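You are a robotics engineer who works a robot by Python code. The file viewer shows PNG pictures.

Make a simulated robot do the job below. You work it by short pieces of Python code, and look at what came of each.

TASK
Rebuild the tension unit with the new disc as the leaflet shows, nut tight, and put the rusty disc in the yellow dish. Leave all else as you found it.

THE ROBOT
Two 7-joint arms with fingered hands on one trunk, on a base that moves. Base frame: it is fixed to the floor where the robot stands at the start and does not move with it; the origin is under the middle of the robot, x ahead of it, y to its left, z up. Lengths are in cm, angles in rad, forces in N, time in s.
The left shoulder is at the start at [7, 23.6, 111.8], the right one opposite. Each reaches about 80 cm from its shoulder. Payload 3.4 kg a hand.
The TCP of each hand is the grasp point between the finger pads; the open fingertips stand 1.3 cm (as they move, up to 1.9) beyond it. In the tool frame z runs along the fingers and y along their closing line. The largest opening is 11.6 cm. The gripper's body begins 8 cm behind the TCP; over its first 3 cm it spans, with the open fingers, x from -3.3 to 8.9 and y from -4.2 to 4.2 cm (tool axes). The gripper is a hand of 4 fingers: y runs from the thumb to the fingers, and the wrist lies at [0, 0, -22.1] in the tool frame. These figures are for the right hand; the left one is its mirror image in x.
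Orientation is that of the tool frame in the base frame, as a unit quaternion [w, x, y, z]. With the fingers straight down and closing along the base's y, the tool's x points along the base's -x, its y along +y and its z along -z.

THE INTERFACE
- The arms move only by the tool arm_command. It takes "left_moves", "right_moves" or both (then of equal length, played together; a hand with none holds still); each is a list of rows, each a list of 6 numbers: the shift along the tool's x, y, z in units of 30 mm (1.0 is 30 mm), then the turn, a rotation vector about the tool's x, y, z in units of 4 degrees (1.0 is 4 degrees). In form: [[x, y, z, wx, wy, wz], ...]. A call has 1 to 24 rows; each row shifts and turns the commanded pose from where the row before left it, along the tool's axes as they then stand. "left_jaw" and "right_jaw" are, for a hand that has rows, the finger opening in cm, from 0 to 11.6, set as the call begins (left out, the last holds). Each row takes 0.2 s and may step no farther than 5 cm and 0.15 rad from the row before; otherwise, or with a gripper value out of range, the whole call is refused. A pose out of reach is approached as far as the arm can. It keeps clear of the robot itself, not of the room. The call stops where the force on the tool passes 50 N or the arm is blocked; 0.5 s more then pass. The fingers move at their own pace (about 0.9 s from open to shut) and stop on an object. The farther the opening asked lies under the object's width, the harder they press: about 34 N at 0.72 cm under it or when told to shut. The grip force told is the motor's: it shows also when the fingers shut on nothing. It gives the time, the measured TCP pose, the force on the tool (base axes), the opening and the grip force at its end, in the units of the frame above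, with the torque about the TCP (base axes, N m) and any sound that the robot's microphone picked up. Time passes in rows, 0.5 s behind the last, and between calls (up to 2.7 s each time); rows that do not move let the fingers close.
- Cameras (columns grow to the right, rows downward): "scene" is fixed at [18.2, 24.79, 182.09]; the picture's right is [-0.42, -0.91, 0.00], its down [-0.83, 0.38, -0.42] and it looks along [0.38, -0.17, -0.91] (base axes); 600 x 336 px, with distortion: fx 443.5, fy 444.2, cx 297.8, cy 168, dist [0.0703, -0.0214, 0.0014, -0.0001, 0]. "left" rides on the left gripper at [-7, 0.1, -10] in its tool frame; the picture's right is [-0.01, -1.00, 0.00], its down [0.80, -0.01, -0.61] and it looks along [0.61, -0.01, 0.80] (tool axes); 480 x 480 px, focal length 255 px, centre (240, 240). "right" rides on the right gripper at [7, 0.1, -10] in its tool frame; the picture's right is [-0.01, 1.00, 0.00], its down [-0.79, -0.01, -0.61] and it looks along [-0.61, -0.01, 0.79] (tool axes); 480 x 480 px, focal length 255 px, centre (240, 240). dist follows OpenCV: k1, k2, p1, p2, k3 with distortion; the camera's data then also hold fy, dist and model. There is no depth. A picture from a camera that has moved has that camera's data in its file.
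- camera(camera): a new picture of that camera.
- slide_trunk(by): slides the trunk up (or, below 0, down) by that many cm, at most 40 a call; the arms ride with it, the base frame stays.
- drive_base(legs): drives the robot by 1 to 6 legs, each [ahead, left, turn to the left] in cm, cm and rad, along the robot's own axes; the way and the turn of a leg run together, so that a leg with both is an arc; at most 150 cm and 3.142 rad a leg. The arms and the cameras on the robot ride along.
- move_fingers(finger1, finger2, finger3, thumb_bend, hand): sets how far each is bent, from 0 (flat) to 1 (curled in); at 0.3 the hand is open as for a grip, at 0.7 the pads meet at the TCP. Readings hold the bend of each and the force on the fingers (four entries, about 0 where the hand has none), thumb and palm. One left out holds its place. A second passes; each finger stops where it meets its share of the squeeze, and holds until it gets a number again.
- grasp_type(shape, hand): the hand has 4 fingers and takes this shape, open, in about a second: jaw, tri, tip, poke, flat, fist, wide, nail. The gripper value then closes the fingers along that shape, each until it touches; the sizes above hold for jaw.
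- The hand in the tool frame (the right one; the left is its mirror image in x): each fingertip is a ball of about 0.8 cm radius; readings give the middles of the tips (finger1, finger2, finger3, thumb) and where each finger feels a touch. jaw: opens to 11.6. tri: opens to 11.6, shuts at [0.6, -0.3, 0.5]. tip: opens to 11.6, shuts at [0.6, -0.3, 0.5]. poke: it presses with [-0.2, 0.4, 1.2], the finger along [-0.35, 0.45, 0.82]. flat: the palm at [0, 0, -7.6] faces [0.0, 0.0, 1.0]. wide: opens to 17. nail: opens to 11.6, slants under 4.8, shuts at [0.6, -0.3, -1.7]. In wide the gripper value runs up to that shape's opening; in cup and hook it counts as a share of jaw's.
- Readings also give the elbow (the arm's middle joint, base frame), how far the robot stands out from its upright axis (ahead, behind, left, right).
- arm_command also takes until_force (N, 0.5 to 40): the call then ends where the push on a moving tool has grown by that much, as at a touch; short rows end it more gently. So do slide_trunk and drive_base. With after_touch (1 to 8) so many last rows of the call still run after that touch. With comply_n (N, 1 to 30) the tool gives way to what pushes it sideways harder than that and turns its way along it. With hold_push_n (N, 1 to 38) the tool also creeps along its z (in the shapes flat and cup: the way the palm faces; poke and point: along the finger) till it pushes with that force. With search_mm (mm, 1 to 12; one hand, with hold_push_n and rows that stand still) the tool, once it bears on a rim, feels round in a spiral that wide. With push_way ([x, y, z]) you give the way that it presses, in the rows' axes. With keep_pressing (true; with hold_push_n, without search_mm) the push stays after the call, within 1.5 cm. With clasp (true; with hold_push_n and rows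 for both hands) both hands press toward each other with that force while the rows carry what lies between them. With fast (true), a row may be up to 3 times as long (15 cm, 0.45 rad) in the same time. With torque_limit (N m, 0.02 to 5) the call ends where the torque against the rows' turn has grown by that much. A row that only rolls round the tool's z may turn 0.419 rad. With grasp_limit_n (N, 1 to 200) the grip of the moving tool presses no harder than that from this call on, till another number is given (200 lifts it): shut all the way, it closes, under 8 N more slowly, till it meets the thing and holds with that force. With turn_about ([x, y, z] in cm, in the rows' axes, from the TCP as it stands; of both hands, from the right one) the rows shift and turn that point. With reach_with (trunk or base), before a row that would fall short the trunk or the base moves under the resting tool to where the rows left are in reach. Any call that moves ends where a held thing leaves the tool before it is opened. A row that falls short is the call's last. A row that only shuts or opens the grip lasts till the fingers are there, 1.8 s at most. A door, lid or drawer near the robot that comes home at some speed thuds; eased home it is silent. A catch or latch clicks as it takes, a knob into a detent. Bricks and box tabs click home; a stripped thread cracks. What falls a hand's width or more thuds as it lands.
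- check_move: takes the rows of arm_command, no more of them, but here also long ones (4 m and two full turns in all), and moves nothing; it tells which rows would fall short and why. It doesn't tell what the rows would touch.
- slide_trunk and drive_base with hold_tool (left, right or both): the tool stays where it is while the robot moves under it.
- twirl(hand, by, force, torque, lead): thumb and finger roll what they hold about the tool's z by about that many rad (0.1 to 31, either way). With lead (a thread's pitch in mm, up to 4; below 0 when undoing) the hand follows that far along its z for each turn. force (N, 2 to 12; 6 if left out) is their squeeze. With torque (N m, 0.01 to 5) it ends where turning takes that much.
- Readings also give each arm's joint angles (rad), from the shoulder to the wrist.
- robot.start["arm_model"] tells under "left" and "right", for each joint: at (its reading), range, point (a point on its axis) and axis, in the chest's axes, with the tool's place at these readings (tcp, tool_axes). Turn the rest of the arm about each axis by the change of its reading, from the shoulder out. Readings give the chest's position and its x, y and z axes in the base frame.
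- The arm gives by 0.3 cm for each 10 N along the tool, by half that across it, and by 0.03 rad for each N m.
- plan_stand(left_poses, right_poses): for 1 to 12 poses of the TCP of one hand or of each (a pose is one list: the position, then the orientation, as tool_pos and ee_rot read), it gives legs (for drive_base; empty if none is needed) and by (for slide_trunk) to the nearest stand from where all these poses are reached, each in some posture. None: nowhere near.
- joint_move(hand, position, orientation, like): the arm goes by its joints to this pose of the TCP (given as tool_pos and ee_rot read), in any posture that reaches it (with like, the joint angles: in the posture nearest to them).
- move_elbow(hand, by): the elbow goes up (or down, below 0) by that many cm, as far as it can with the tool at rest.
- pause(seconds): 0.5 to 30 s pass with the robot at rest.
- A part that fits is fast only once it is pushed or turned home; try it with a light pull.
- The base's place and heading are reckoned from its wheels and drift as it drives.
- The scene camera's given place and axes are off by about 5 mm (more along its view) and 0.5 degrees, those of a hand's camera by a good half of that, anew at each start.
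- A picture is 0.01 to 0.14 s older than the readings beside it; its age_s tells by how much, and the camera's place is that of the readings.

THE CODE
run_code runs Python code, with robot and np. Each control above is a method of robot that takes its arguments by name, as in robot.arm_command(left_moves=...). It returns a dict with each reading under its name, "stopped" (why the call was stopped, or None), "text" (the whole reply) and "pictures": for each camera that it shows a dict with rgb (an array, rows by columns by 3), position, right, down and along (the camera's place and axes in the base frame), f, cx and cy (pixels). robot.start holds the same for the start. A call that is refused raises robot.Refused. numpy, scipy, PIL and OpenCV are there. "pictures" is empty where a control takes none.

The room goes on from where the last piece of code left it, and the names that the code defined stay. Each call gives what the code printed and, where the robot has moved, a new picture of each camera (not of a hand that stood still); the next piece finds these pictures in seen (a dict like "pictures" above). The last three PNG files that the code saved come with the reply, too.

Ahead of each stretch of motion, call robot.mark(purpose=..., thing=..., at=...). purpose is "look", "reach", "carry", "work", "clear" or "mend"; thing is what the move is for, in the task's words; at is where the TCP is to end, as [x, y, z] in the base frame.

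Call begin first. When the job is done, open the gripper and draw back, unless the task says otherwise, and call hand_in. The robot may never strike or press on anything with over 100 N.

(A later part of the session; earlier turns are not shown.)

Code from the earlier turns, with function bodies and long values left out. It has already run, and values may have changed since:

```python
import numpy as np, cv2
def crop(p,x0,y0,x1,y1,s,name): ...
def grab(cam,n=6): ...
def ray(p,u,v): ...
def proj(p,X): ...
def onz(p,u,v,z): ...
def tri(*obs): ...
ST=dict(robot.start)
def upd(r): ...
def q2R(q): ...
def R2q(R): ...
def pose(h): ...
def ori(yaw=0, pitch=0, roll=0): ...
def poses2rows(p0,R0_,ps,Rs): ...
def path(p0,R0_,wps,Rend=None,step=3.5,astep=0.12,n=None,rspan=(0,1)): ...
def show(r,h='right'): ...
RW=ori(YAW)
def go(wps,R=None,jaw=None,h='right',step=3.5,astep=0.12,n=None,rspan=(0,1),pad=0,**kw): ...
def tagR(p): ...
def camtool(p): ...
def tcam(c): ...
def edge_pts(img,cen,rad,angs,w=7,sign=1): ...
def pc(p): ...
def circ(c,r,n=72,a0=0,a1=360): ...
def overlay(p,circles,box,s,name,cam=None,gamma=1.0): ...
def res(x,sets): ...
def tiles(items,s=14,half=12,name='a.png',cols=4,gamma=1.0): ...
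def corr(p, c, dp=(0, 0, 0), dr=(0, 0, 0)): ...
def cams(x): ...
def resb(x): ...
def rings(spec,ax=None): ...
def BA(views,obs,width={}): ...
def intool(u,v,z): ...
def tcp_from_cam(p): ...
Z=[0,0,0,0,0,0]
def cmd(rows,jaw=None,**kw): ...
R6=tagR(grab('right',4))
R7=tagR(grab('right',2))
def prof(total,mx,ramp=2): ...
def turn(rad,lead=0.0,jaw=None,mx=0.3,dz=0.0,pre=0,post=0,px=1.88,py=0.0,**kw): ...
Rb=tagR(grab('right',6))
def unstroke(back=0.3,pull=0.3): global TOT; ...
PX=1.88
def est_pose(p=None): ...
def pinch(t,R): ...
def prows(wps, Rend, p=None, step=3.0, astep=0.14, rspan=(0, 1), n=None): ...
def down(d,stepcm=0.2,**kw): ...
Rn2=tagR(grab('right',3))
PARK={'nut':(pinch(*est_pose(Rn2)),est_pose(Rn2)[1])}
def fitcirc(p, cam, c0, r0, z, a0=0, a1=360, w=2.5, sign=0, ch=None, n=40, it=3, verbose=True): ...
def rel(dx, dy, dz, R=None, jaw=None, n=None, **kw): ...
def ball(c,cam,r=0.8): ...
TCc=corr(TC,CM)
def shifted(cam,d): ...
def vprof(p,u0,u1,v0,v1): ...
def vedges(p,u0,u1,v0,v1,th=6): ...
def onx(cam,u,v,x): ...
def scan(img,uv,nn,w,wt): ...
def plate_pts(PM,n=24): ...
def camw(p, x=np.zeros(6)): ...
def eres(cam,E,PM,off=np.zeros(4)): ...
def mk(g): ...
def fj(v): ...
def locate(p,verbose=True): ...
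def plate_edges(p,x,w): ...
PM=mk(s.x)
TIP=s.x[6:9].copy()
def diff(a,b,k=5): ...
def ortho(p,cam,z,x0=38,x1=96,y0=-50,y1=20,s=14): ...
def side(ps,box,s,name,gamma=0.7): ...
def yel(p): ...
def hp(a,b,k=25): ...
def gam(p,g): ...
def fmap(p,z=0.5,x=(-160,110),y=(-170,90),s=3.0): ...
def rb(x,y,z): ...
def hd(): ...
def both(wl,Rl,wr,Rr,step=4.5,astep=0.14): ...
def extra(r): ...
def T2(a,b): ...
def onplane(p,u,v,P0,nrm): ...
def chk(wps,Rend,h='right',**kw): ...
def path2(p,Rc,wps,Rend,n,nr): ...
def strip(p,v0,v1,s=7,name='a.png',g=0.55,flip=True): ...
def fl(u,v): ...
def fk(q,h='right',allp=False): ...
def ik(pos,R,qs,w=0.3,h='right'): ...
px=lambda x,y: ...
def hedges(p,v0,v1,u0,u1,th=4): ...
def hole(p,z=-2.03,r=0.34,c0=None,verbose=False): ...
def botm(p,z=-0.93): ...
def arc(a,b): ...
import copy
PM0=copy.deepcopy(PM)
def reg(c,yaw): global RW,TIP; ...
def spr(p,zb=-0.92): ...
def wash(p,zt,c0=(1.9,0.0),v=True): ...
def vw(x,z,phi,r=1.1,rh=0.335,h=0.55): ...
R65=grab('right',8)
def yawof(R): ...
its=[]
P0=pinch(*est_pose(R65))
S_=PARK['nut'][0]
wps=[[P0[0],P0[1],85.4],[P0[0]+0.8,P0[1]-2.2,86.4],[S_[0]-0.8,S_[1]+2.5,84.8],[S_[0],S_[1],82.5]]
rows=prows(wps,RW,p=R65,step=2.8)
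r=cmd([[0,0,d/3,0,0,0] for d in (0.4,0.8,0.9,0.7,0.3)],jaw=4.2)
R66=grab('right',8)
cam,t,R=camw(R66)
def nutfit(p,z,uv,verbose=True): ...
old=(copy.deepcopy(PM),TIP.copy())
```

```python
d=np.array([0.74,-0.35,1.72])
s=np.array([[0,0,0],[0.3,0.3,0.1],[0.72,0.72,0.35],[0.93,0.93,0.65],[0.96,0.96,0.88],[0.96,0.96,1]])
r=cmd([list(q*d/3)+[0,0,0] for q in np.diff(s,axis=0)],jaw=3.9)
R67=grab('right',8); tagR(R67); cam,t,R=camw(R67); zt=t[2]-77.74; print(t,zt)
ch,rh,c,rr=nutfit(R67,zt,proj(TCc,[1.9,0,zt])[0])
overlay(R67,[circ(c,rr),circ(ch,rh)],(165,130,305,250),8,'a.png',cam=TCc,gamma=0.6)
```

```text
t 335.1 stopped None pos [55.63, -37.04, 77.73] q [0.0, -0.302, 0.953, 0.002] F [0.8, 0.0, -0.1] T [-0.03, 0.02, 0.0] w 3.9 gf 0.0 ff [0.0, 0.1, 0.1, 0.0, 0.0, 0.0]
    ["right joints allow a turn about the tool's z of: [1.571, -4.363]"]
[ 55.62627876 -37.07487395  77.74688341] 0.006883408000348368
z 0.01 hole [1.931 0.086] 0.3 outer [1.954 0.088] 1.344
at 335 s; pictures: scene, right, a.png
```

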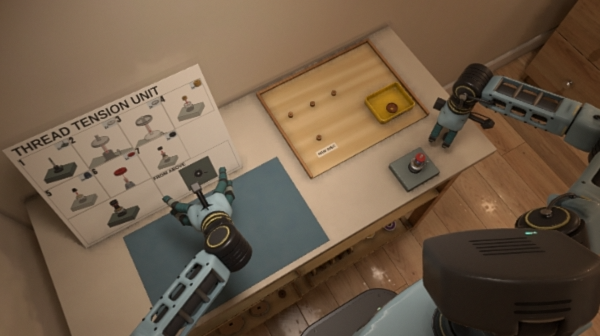

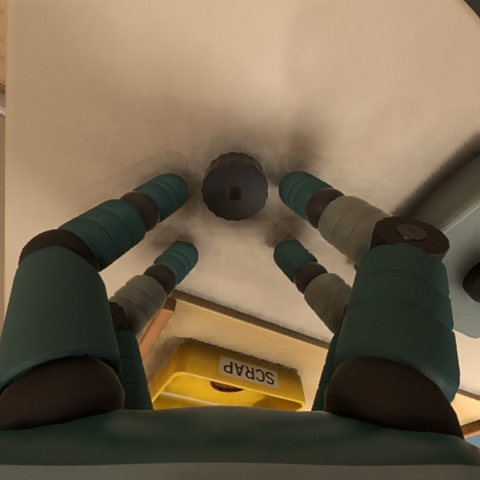

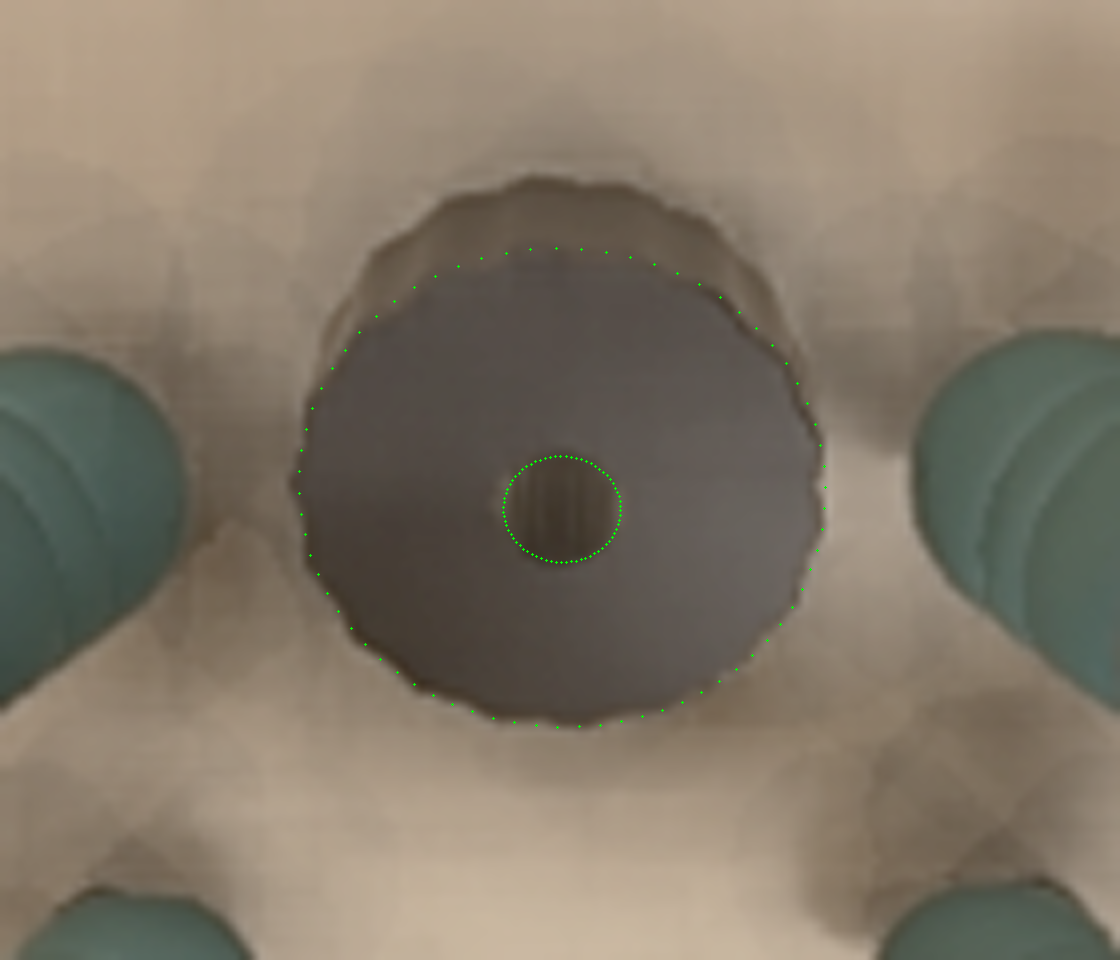

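```python
r=cmd([[0.02/3,0.03/3,0.08/3,0,0,0]]+[Z]*3,jaw=1.4,grasp_limit_n=14); print(ST['right_fingertips'],ST.get('right_touch'))
R68=grab('right',6); tagR(R68); cam,t,R=camw(R68); zt=t[2]-77.74
nutfit(R68,zt,proj(TCc,[1.92,0.03,zt])[0])
if ST['right_finger forces'][0]>4:
    robot.mark(purpose='carry',thing='nut onto the stud',at=[51.6,-23.9,87.8])
    r=cmd([[0,0,-d/3,0,0,0] for d in (0.4,0.9,1.0)]); print(ST['right_fingertips'],ST.get('right_touch'))
R69=grab('right',6); tagR(R69)
nutfit(R69,zt,proj(TCc,[1.92,0.03,zt])[0])
print(vedges(R68,230,237,145,230,8)); print(vedges(R69,230,237,145,230,8))
tiles([(R68,233,188,'grip'),(R69,233,188,'lift')],s=8,half=48,name='a.png',cols=2,gamma=0.6)
```

```text
t 336.4 stopped None pos [55.52, -37.08, 77.51] q [0.0, -0.302, 0.953, 0.002] F [-1.1, -0.4, -0.9] T [-0.01, 0.02, 0.0] w 2.08 gf 13.9 ff [13.0, 0.0, 0.0, 0.0, 13.1, 0.0]
    ["right joints allow a turn about the tool's z of: [1.571, -4.363]"]
[[1.9, 1.86, 0.43], [-1.89, 0.58, 0.05], [-1.94, -0.58, -0.03], [1.85, -1.85, 0.45]] [[1.78, 1.42, 0.32], None, None, [1.87, -1.24, 0.46]]
z -0.19 hole [2.01  0.051] 0.313 outer [2.019 0.083] 1.325
t 337.6 stopped None pos [55.58, -37.04, 79.79] q [0.0, -0.3, 0.954, 0.002] F [-0.5, 0.3, -0.6] T [0.03, 0.01, -0.01] w 2.08 gf 14.1 ff [13.1, 0.0, 0.0, 0.1, 13.1, 0.0]
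    ["right joints allow a turn about the tool's z of: [1.571, -4.363]"]
[[1.89, 1.93, 0.51], [-1.89, 0.58, 0.05], [-1.94, -0.58, -0.03], [1.85, -1.85, 0.45]] [[1.84, 1.39, 0.44], None, None, [1.9, -1.3, 0.41]]
z -0.19 hole [2.008 0.077] 0.306 outer [2.029 0.078] 1.329
[(148.25, -15), (150.0, 19), (151.6, -107), (160.5, -25), (186.5, -19), (200.6, 27), (220.9, 67), (226.6, -17)]
[(151.6, -106), (160.5, -36), (186.5, -27), (200.6, 33), (221.0, 205), (222.8, -30)]
at 338 s; pictures: scene, right, a.png
```

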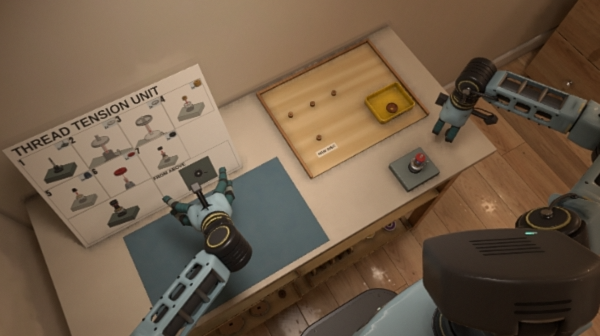

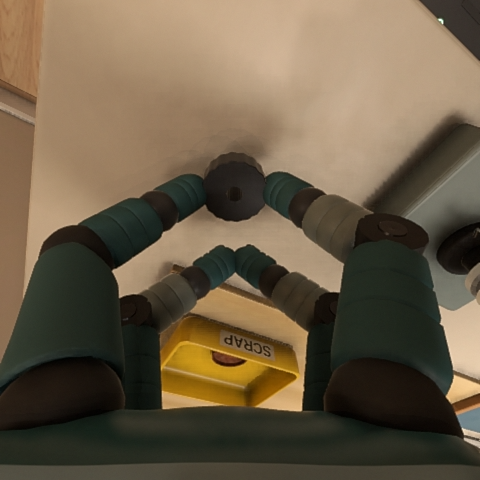

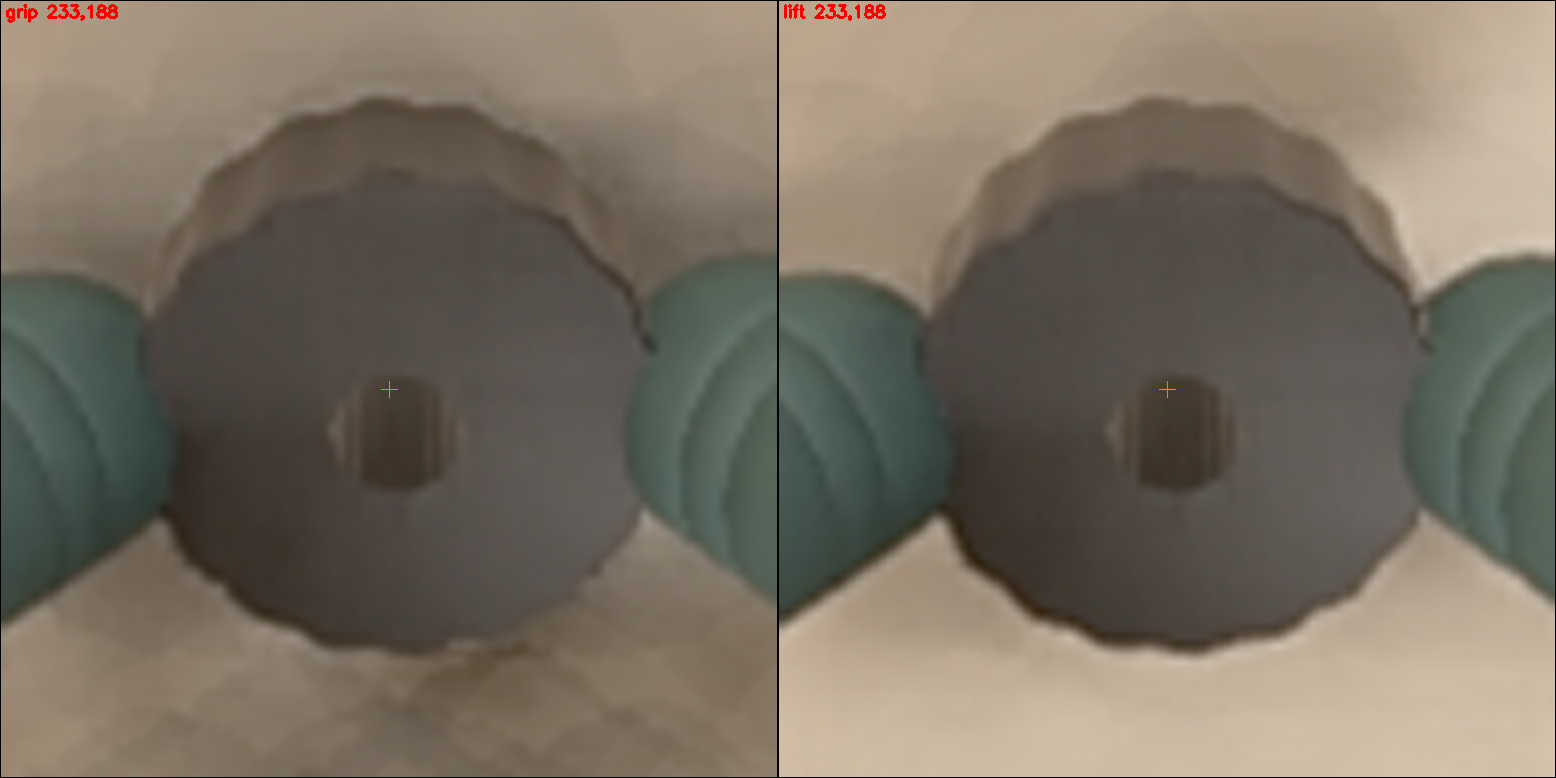

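```python
P0=pinch(*est_pose(R69)); HN=np.array([1.95,0.075])
E_=TIP[:2]-RW.apply([HN[0]-PX,HN[1],0])[:2]
wps=[[P0[0]-0.8,P0[1]+2,84.5],[E_[0]+1.9,E_[1]-5.3,88.2],[E_[0]+0.4,E_[1]-1.1,88.5],[E_[0]+0.02,E_[1]-0.05,87.9]]
rows=prows(wps,RW,p=R69,step=2.6); print(len(rows))
r=cmd(rows); print(ST['right_fingertips'])
R70=grab('right',8); tagR(R70)
nutfit(R70,-0.06,(234,193.5)); print(vedges(R70,230,237,145,230,15))
T,ax,cam,t,R=locate(R70)
overlay(R70,[circ(TIP,0.19),circ([TIP[0],TIP[1],81.62],1.58)],(170,90,300,235),8,'a.png',cam=cam,gamma=0.7)
```

```text
11
t 340.3 stopped None pos [51.59, -23.83, 87.95] q [-0.001, -0.302, 0.953, 0.002] F [0.4, 0.2, -0.6] T [-0.03, -0.01, 0.01] w 2.08 gf 14.7 ff [13.4, 0.1, 0.0, 0.0, 13.3, 0.1]
    ["right joints allow a turn about the tool's z of: [1.047, -4.887]"]
[[1.84, 1.9, 0.34], [-1.89, 0.58, 0.05], [-1.94, -0.58, -0.03], [1.85, -1.85, 0.45]]
z -0.06 hole [1.938 0.056] 0.325 outer [1.955 0.068] 1.34
[(186.6, -49), (200.65, 36), (221.05, 299), (222.85, -52)]
edges [36, 0, 35, 21] corr [-0.007 -0.049 -0.063 -0.    -0.    -0.   ] tcp [ 51.62 -23.98  87.86] tip in tool [1.854 0.096 2.372] axis [-6.0e-04 -2.7e-03  1.0e+00]
at 340 s; pictures: scene, right, a.png
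```

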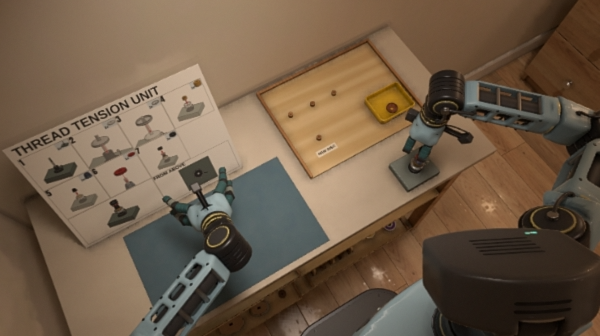

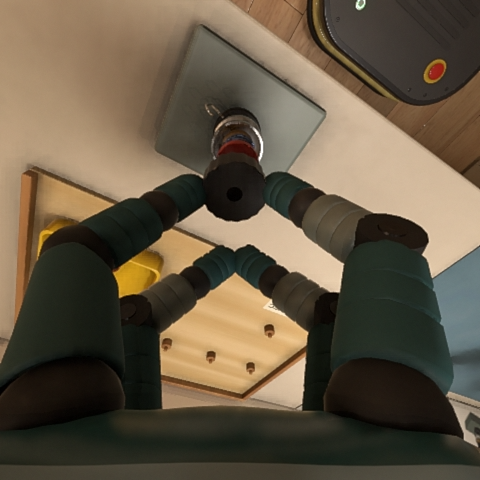

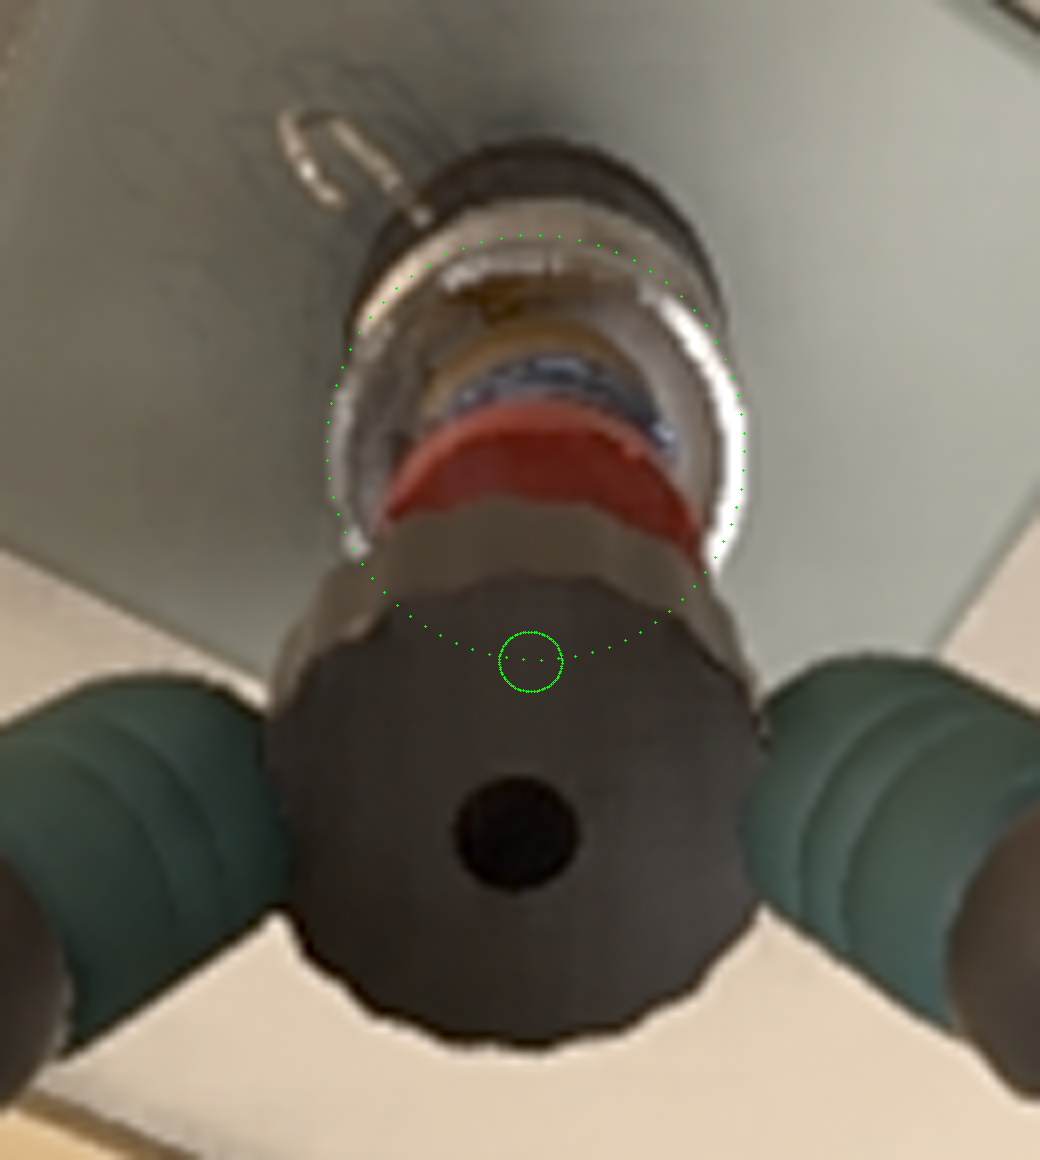

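```python
r=rel(-0.065,0.012,0.45,n=2)
R71=grab('right',8); tagR(R71)
nutfit(R71,-0.06,(234,193.5))
T,ax,cam,t,R=locate(R71)
```

```text
t 340.9 stopped None pos [51.53, -23.85, 87.58] q [-0.001, -0.302, 0.953, 0.002] F [0.0, 0.3, 0.5] T [0.02, 0.05, -0.03] w 2.08 gf 13.5 ff [13.3, 0.0, 0.0, 0.1, 13.4, 0.0]
    ["right joints allow a turn about the tool's z of: [1.047, -4.887]"]
z -0.06 hole [1.938 0.056] 0.326 outer [1.955 0.068] 1.34
edges [36, 0, 36, 20] corr [-0.002  0.002 -0.035  0.    -0.    -0.   ] tcp [ 51.59 -23.93  87.51] tip in tool [1.861 0.044 2.019] axis [-7.0e-04 -2.5e-03  1.0e+00]
at 341 s; pictures: scene, right
```

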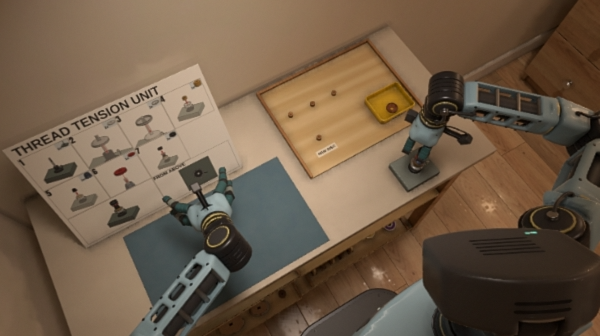

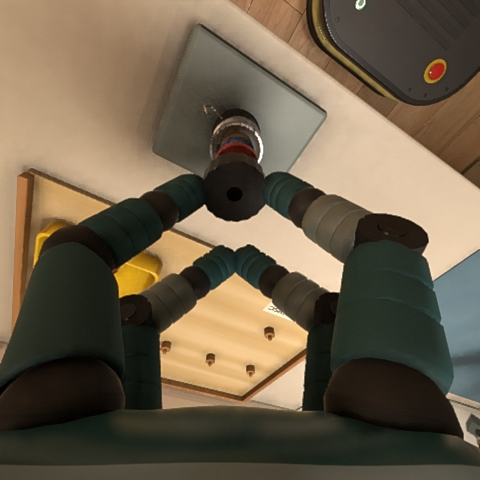

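```python
rows=[[-0.03/3,-0.005/3,0.1/3,0,0,0]]*2+[[0,0,0.14/3,0,0,0]]*11
r=cmd(rows,until_force=3)
R72=grab('right',8); tagR(R72)
nutfit(R72,-0.06,(234,193.5)); print(vedges(R72,230,237,145,230,10))
T,ax,cam,t,R=locate(R72)
tiles([(R7,233,170,'tight, before'),(R72,233,170,'now')],s=6,half=64,name='a.png',cols=2,gamma=0.55)
```

```text
t 343.6 stopped stopped in row 11 (right hand): the force on the tool changed by as much as was asked; the commanded pose now lies on the row's line, as far along as the tool got pos [51.63, -23.74, 86.29] q [-0.002, -0.301, 0.954, 0.001] F [-2.5, -0.3, 0.9] T [-0.03, 0.05, -0.03] w 2.01 gf 14.2 ff [14.2, 0.1, 0.1, 0.0, 12.4, 0.1]
    ["right joints allow a turn about the tool's z of: [1.047, -4.887]", "stopped in row 11 (right hand): the force on the tool changed by as much as was asked; the commanded pose now lies on the row's line, as far along as the tool got"]
z -0.06 hole [1.98  0.037] 0.326 outer [2.001 0.047] 1.346
[(147.6, 41), (150.55, -58), (159.45, -37), (185.6, -34), (187.35, -25), (199.85, 37), (218.15, -27), (220.3, 309), (222.45, -19)]
edges [36, 0, 36, 21] corr [-0.003 -0.022 -0.004 -0.    -0.    -0.   ] tcp [ 51.67 -23.86  86.33] tip in tool [1.963 0.031 0.85 ] axis [-0.0034 -0.0026  1.    ]
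at 344 s; pictures: scene, right, a.png
```

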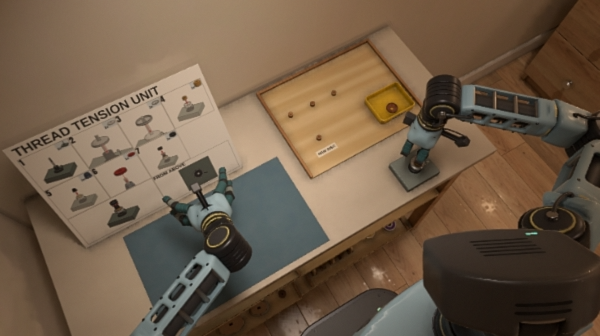

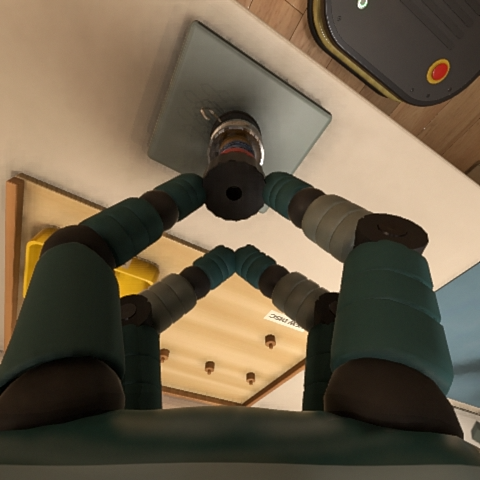

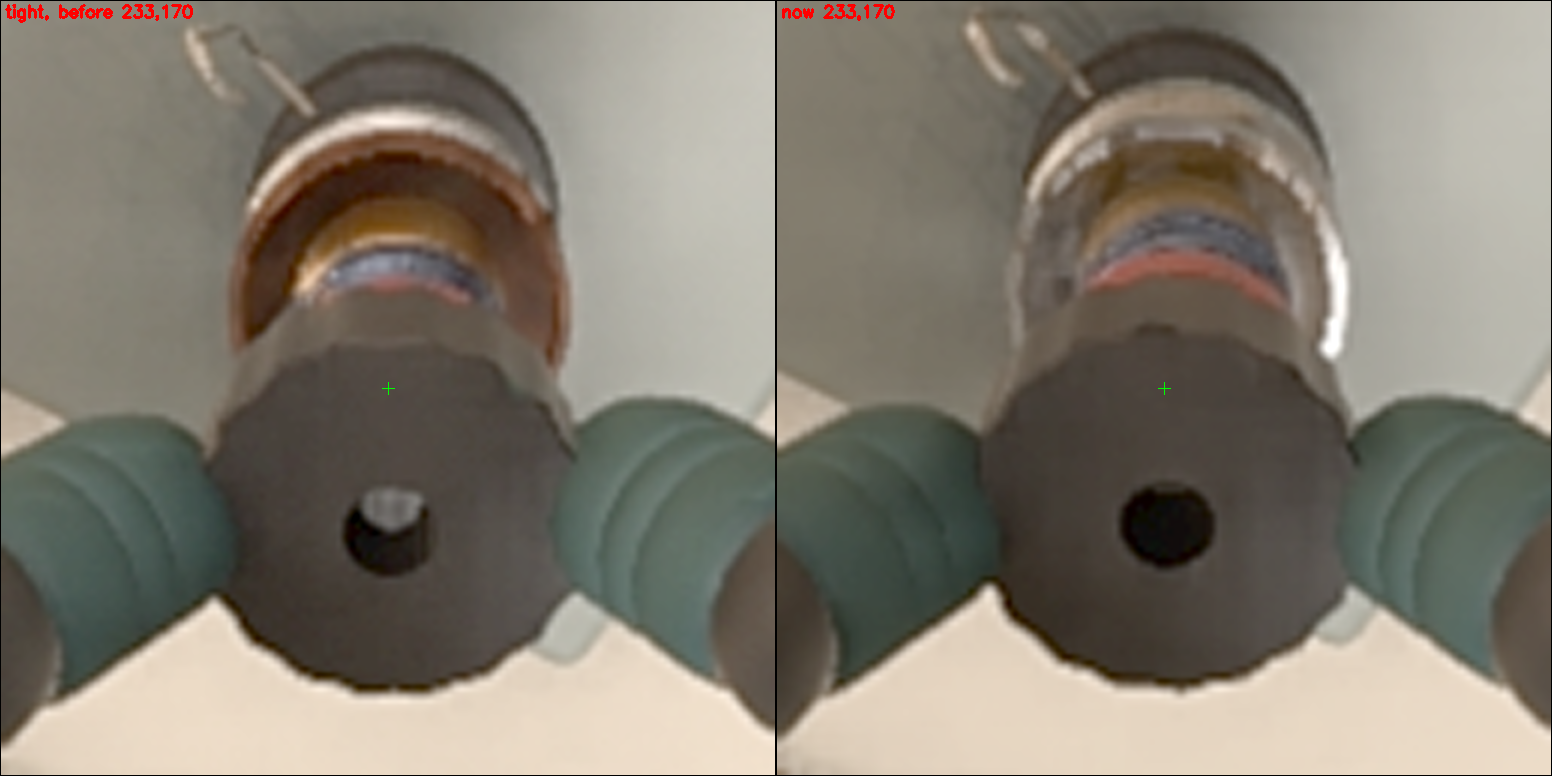

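```python
robot.mark(purpose='work',thing='nut',at=[51.7,-23.9,85.9])
rows=[[0.035/3,0.02/3,0.05/3,0,0,0]]+[[0,0,0,0,0,np.degrees(a)/4] for a in (0.06,0.12,0.145,0.145,0.145,0.145,0.12,0.06)]+[Z]*2
r=cmd(rows,turn_about=[1.96,0.05,0],hold_push_n=4); print(r.get('right_mean force'),ST['right_joint angles'])
R73=grab('right',8); tagR(R73)
nutfit(R73,-0.06,(234,193)); cam,t,R=camw(R73); print(t,yawof(R),R.inv().apply(TIP-t))
tiles([(R72,233,170,'before'),(R73,233,170,'now')],s=6,half=64,name='a.png',cols=2,gamma=0.55)
```

```text
t 346.1 stopped None pos [51.86, -25.42, 86.34] q [-0.003, 0.165, 0.986, 0.002] F [-1.4, 1.3, 3.7] T [-0.02, 0.07, 0.0] w 2.02 gf 13.6 ff [14.7, 0.0, 0.1, 0.0, 13.5, 0.0]
    ["right joints allow a turn about the tool's z of: [0.175, -5.76]"]
[-0.69, 1.68, 4.09] [0.871, 1.279, -0.902, 2.155, -1.726, 1.663, 2.784]
z -0.06 hole [1.932 0.022] 0.316 outer [1.945 0.021] 1.34
[ 51.90262424 -25.49455054  86.33548181] 340.9886640458056 [ 1.92904878 -0.10667745  0.85696513]
at 346 s; pictures: scene, right, a.png
```

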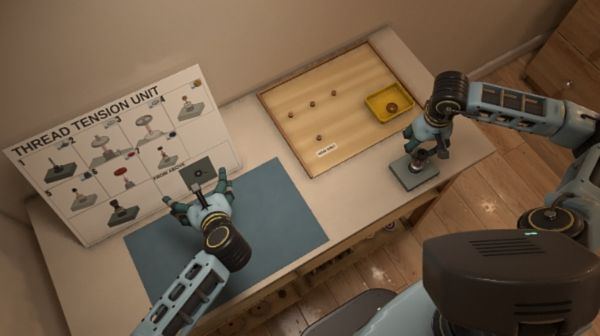

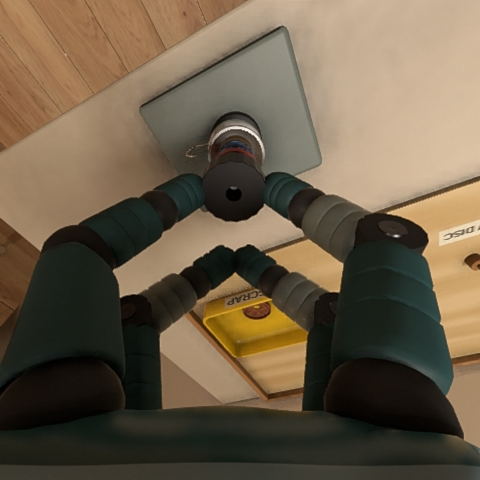

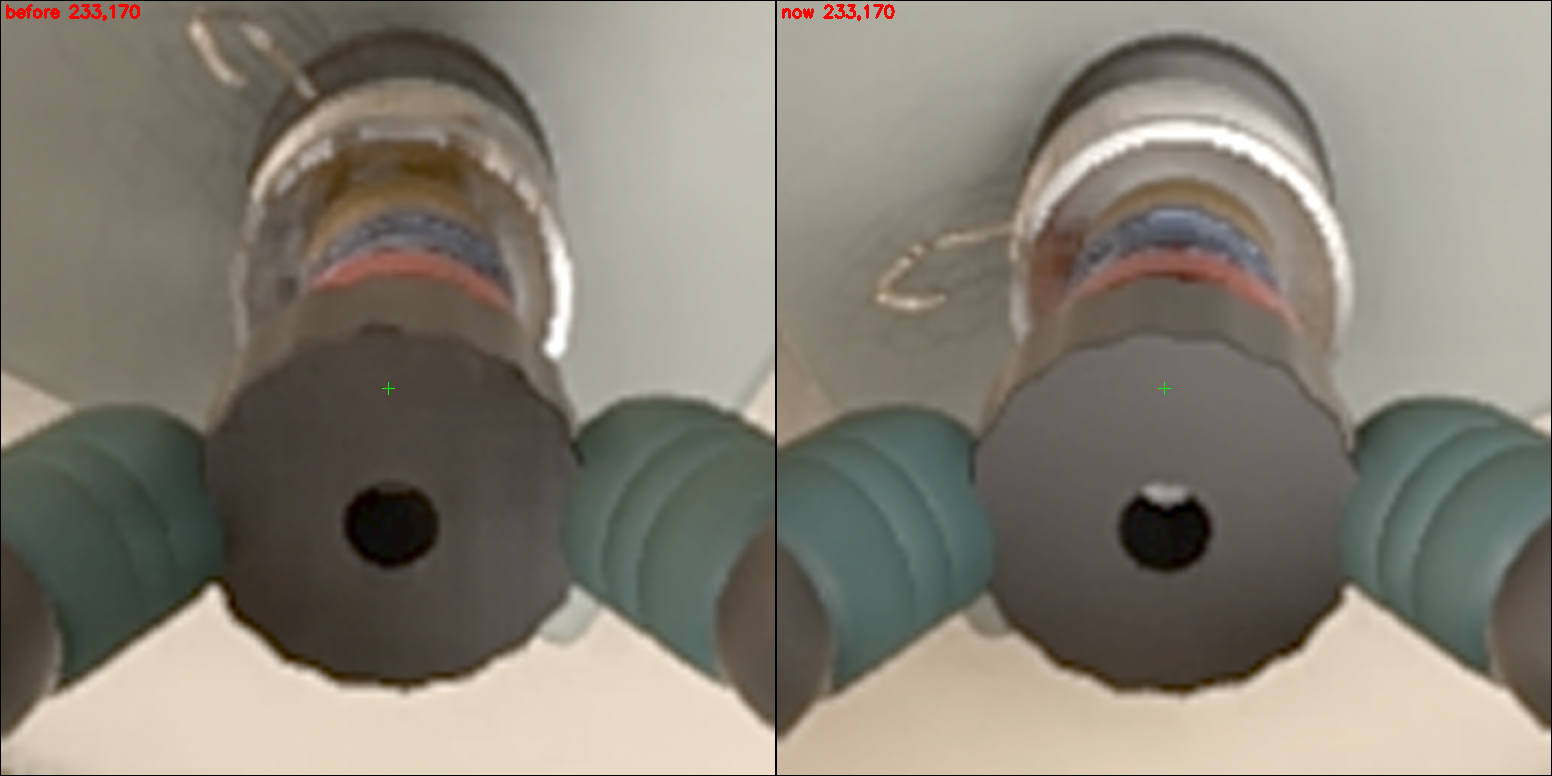

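```python
r=turn(-5.55,jaw=3.4,mx=0.4,pre=2,post=0,px=1.92,py=0.03); print(ST['right_joint angles'])
R74=grab('right',8); tagR(R74); cam,t,R=camw(R74); print(t,yawof(R),R.inv().apply(TIP-t))
nutfit(R74,t[2]-86.38,(234,194))
tiles([(R73,233,170,'before'),(R74,233,170,'now')],s=6,half=64,name='a.png',cols=2,gamma=0.55)
```

```text
t 351.3 stopped None pos [51.1, -26.63, 86.21] q [-0.001, 0.507, 0.862, 0.002] F [0.1, -0.9, -0.4] T [0.01, 0.0, -0.03] w 3.48 gf 0.0 ff [0.0, 0.0, 0.1, 0.0, 0.1, 0.1]
    ["right joints allow a turn about the tool's z of: [5.76, -0.175]"]
[0.951, 1.361, -1.005, 2.187, -1.693, 1.602, -2.784]
[ 51.08594008 -26.67649455  86.25879603] 299.0973395251241 [ 2.0032362  -0.08187034  0.7742277 ]
z -0.12 hole [ 2.063 -0.007] 0.315 outer [2.093 0.007] 1.364
at 351 s; pictures: scene, right, a.png
```

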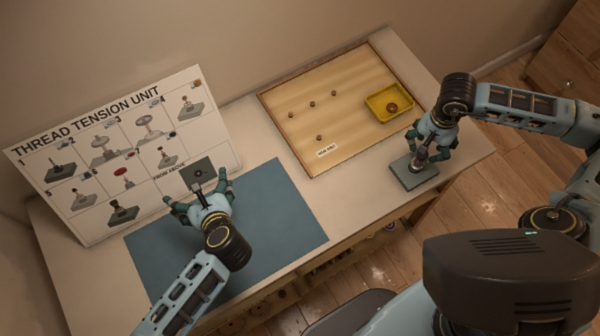

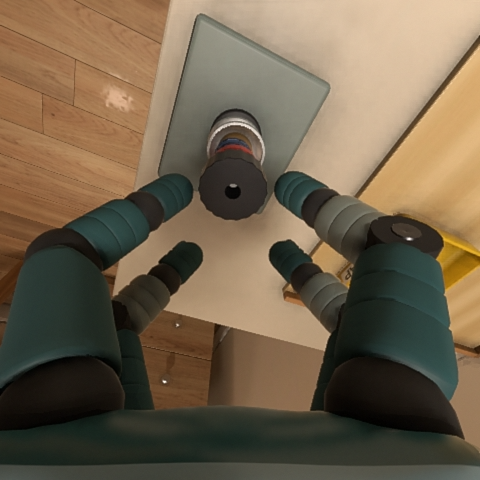

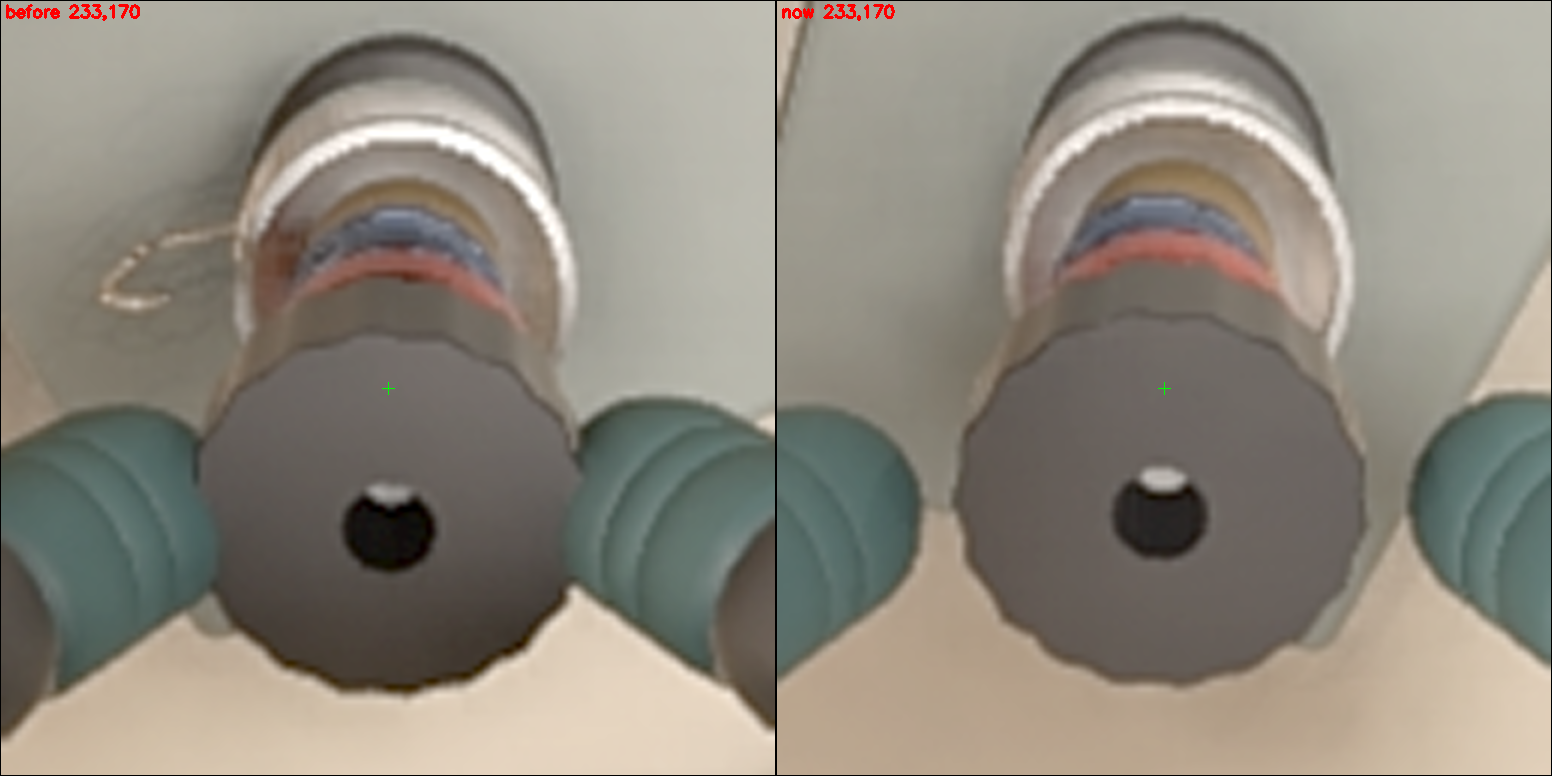

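```python
r=cmd([[0.13/3,-0.02/3,0,0,0,0],Z,Z],jaw=1.4,grasp_limit_n=14)
r=turn(5.5,lead=0.1,dz=0.07,mx=0.35,pre=0,post=2,px=1.95,py=0.04,torque_limit=0.25); print(ST['right_joint angles'])
R75=grab('right',8); tagR(R75); cam,t,R=camw(R75); print(t,yawof(R),R.inv().apply(TIP-t))
nutfit(R75,-0.2,(234,194))
tiles([(R73,233,170,'before'),(R75,233,170,'now')],s=6,half=64,name='a.png',cols=2,gamma=0.55)
```

```text
t 352.6 stopped None pos [50.85, -26.51, 86.19] q [-0.001, 0.507, 0.862, 0.002] F [1.1, -0.3, 0.0] T [-0.01, 0.01, 0.01] w 1.89 gf 14.0 ff [14.2, 0.0, 0.0, 0.0, 13.7, 0.0]
    ["right joints allow a turn about the tool's z of: [5.76, -0.175]"]
t 356.8 stopped None pos [51.99, -25.43, 86.21] q [-0.002, 0.14, 0.99, 0.002] F [-1.8, -2.2, 2.0] T [0.02, 0.05, 0.09] w 1.91 gf 13.6 ff [14.6, 0.0, 0.0, 0.1, 16.6, 0.1]
    ["right joints allow a turn about the tool's z of: [0.175, -5.76]"]
   mean F [-0.45, -2.77, 1.68]
[0.867, 1.274, -0.904, 2.154, -1.733, 1.66, 2.737]
[ 51.9447972  -25.48211928  86.16495649] 343.88333021884523 [ 1.97113424 -0.0325526   0.68350776]
z -0.2 hole [1.978 0.021] 0.324 outer [1.981 0.017] 1.341
at 357 s; pictures: scene, right, a.png
```

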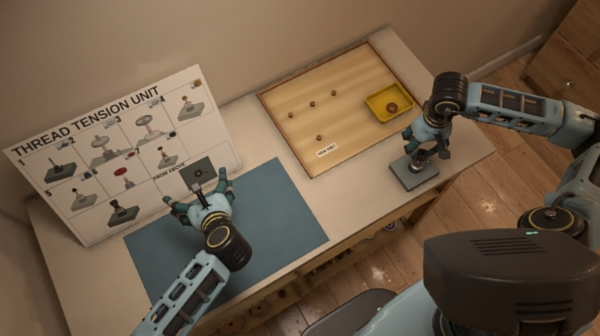

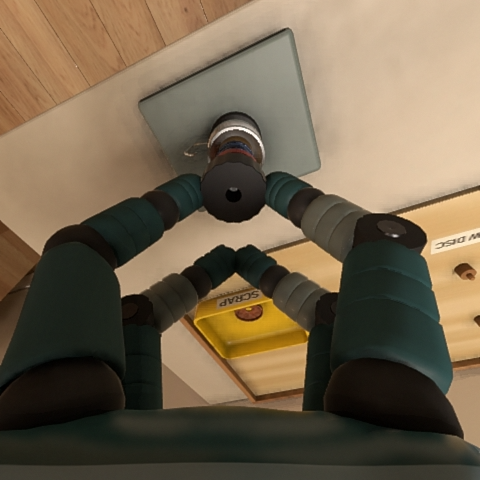

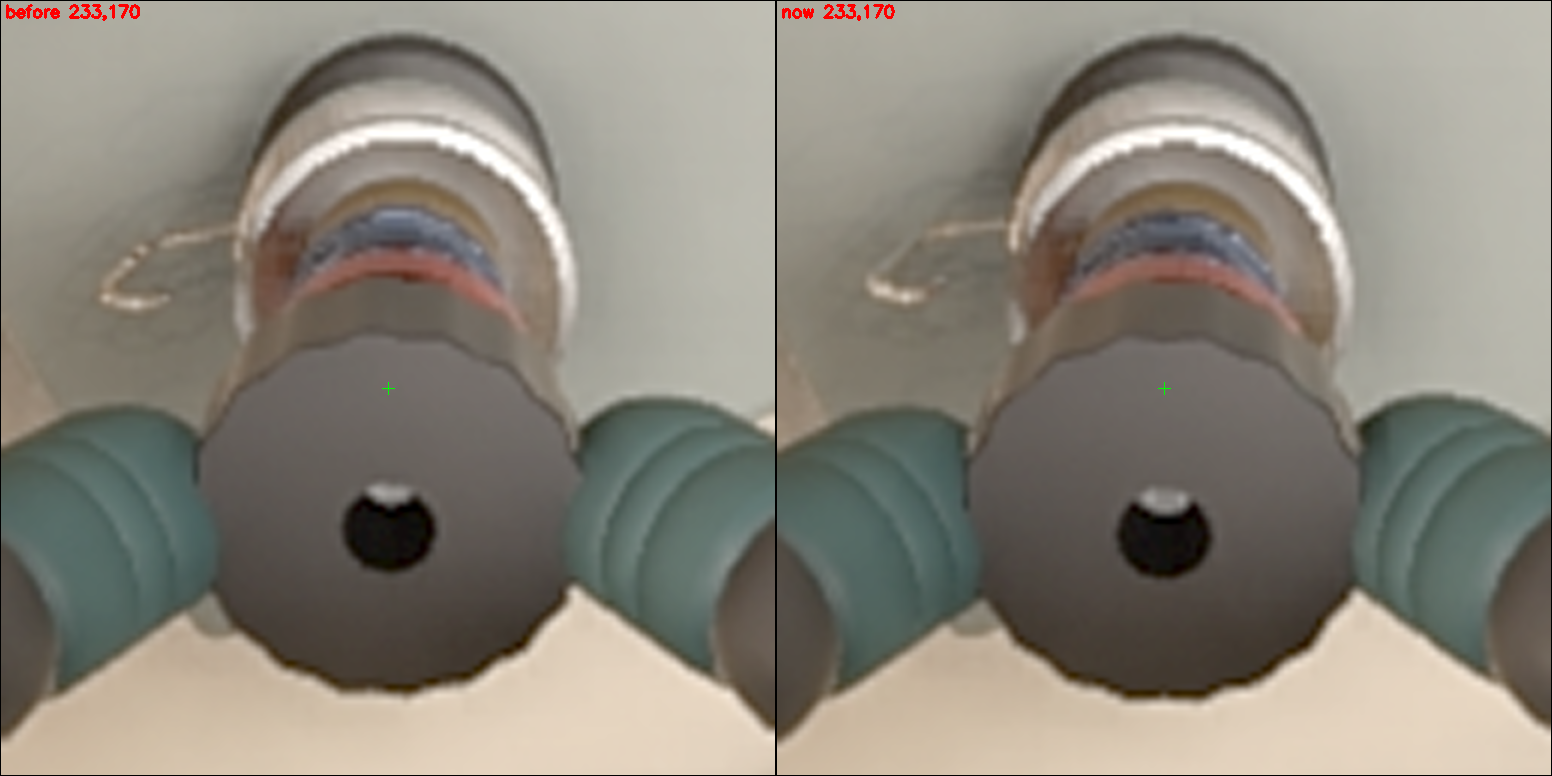

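```python
def nutpose(p):
    z=-0.15; uv=(233.5,193)
    for it in range(2):
        ch,rh,c,rr=nutfit(p,z,uv,False); uv=proj(TCc,c)[0]; z=(z+9.459)*1.345/rr-9.459
    ch,rh,c,rr=nutfit(p,z,uv,False)
    return (ch+c)/2
def depth(p):
    e=vedges(p,231,236,180,205,25); return e
def stroke(dzr=0.0,tl=0.25,lim=14,rad=5.5):
    r=turn(-rad,jaw=3.4,mx=0.4,pre=2,post=0,px=1.95,py=0.03,dz=dzr)
    Pa=grab('right',6); tagR(Pa); c=nutpose(Pa); print('  open: nut at',c.round(3),depth(Pa))
    dx,dy=np.clip(0.6*(c[:2]-[1.95,0.03]),-0.15,0.15)
    r=cmd([[dx/3,dy/3,0,0,0,0],Z,Z],jaw=1.4,grasp_limit_n=lim)
    r=turn(rad,lead=0.1,mx=0.35,pre=0,post=0,px=1.95,py=0.04,torque_limit=tl)
    Pb=grab('right',6); tagR(Pb); print('  end: nut at',nutpose(Pb).round(3),depth(Pb),'yaw',round(yawof(pose('right')[1]),1))
    return r,Pa,Pb
print('tight ref',depth(R6),depth(R7),'now',depth(R75),depth(R73))
r,Pa,R76=stroke(dzr=-0.1)
if r['stopped'] is None: r,Pa,R77=stroke()
tiles([(R75,233,180,'1'),(R76,233,180,'2'),(R77,233,180,'3')],s=5,half=52,name='a.png',cols=3,gamma=0.55)
```

```text
tight ref [(187.55, 43), (193.8, -72), (202.3, 44)] [(187.0, 62), (193.4, -87), (201.45, 54)] now [(187.2, 75), (190.6, -153), (201.6, 61)] [(186.4, 133), (188.75, -162), (200.6, 61)]
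t 361.7 stopped None pos [50.96, -26.44, 86.13] q [-0.001, 0.509, 0.861, 0.0] F [-0.6, -0.3, 0.2] T [-0.01, 0.0, 0.03] w 3.35 gf 0.0 ff [0.0, 0.0, 0.0, 0.0, 0.0, 0.1]
    ["right joints allow a turn about the tool's z of: [5.76, -0.175]"]
  open: nut at [ 1.961  0.028 -0.177] [(187.4, 195), (190.75, -223), (201.8, 76)]
t 362.8 stopped None pos [50.96, -26.44, 86.09] q [-0.001, 0.509, 0.861, 0.0] F [-0.8, -0.2, 0.2] T [0.02, 0.0, 0.02] w 1.96 gf 13.5 ff [12.9, 0.0, 0.1, 0.1, 13.4, 0.0]
    ["right joints allow a turn about the tool's z of: [5.76, -0.175]"]
t 367.0 stopped None pos [51.92, -25.48, 85.95] q [-0.001, 0.14, 0.99, 0.002] F [-1.9, -2.1, 0.0] T [-0.05, -0.01, 0.05] w 1.94 gf 14.1 ff [13.6, 0.0, 0.0, 0.1, 15.9, 0.0]
    ["right joints allow a turn about the tool's z of: [0.175, -5.76]"]
  end: nut at [ 1.948  0.019 -0.119] [(186.65, 87), (191.45, -141), (201.5, 67)] yaw 343.9
t 372.0 stopped None pos [50.83, -26.47, 86.08] q [-0.001, 0.509, 0.861, 0.003] F [-0.8, -0.3, -0.8] T [0.04, -0.01, 0.0] w 3.34 gf 0.1 ff [0.1, 0.0, 0.0, 0.0, 0.1, 0.0]
    ["right joints allow a turn about the tool's z of: [5.76, -0.175]"]
  open: nut at [ 1.902  0.041 -0.164] [(188.45, 197), (192.7, -222), (202.85, 68)]
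t 373.7 stopped None pos [50.97, -26.52, 86.01] q [-0.001, 0.51, 0.86, 0.001] F [-0.6, -0.9, 0.7] T [0.01, -0.02, 0.0] w 1.95 gf 13.9 ff [13.3, 0.0, 0.1, 0.0, 13.6, 0.0]
    ["right joints allow a turn about the tool's z of: [5.76, -0.175]"]
t 377.9 stopped None pos [51.75, -25.39, 85.91] q [0.001, 0.14, 0.99, 0.003] F [1.1, -0.9, -0.4] T [-0.02, 0.0, 0.04] w 1.93 gf 13.8 ff [13.8, 0.1, 0.0, 0.0, 14.8, 0.0]
    ["right joints allow a turn about the tool's z of: [0.175, -5.76]"]
  end: nut at [ 1.91   0.044 -0.148] [(187.75, 65), (193.2, -118), (202.5, 57)] yaw 343.9
at 378 s; pictures: scene, a.png
```

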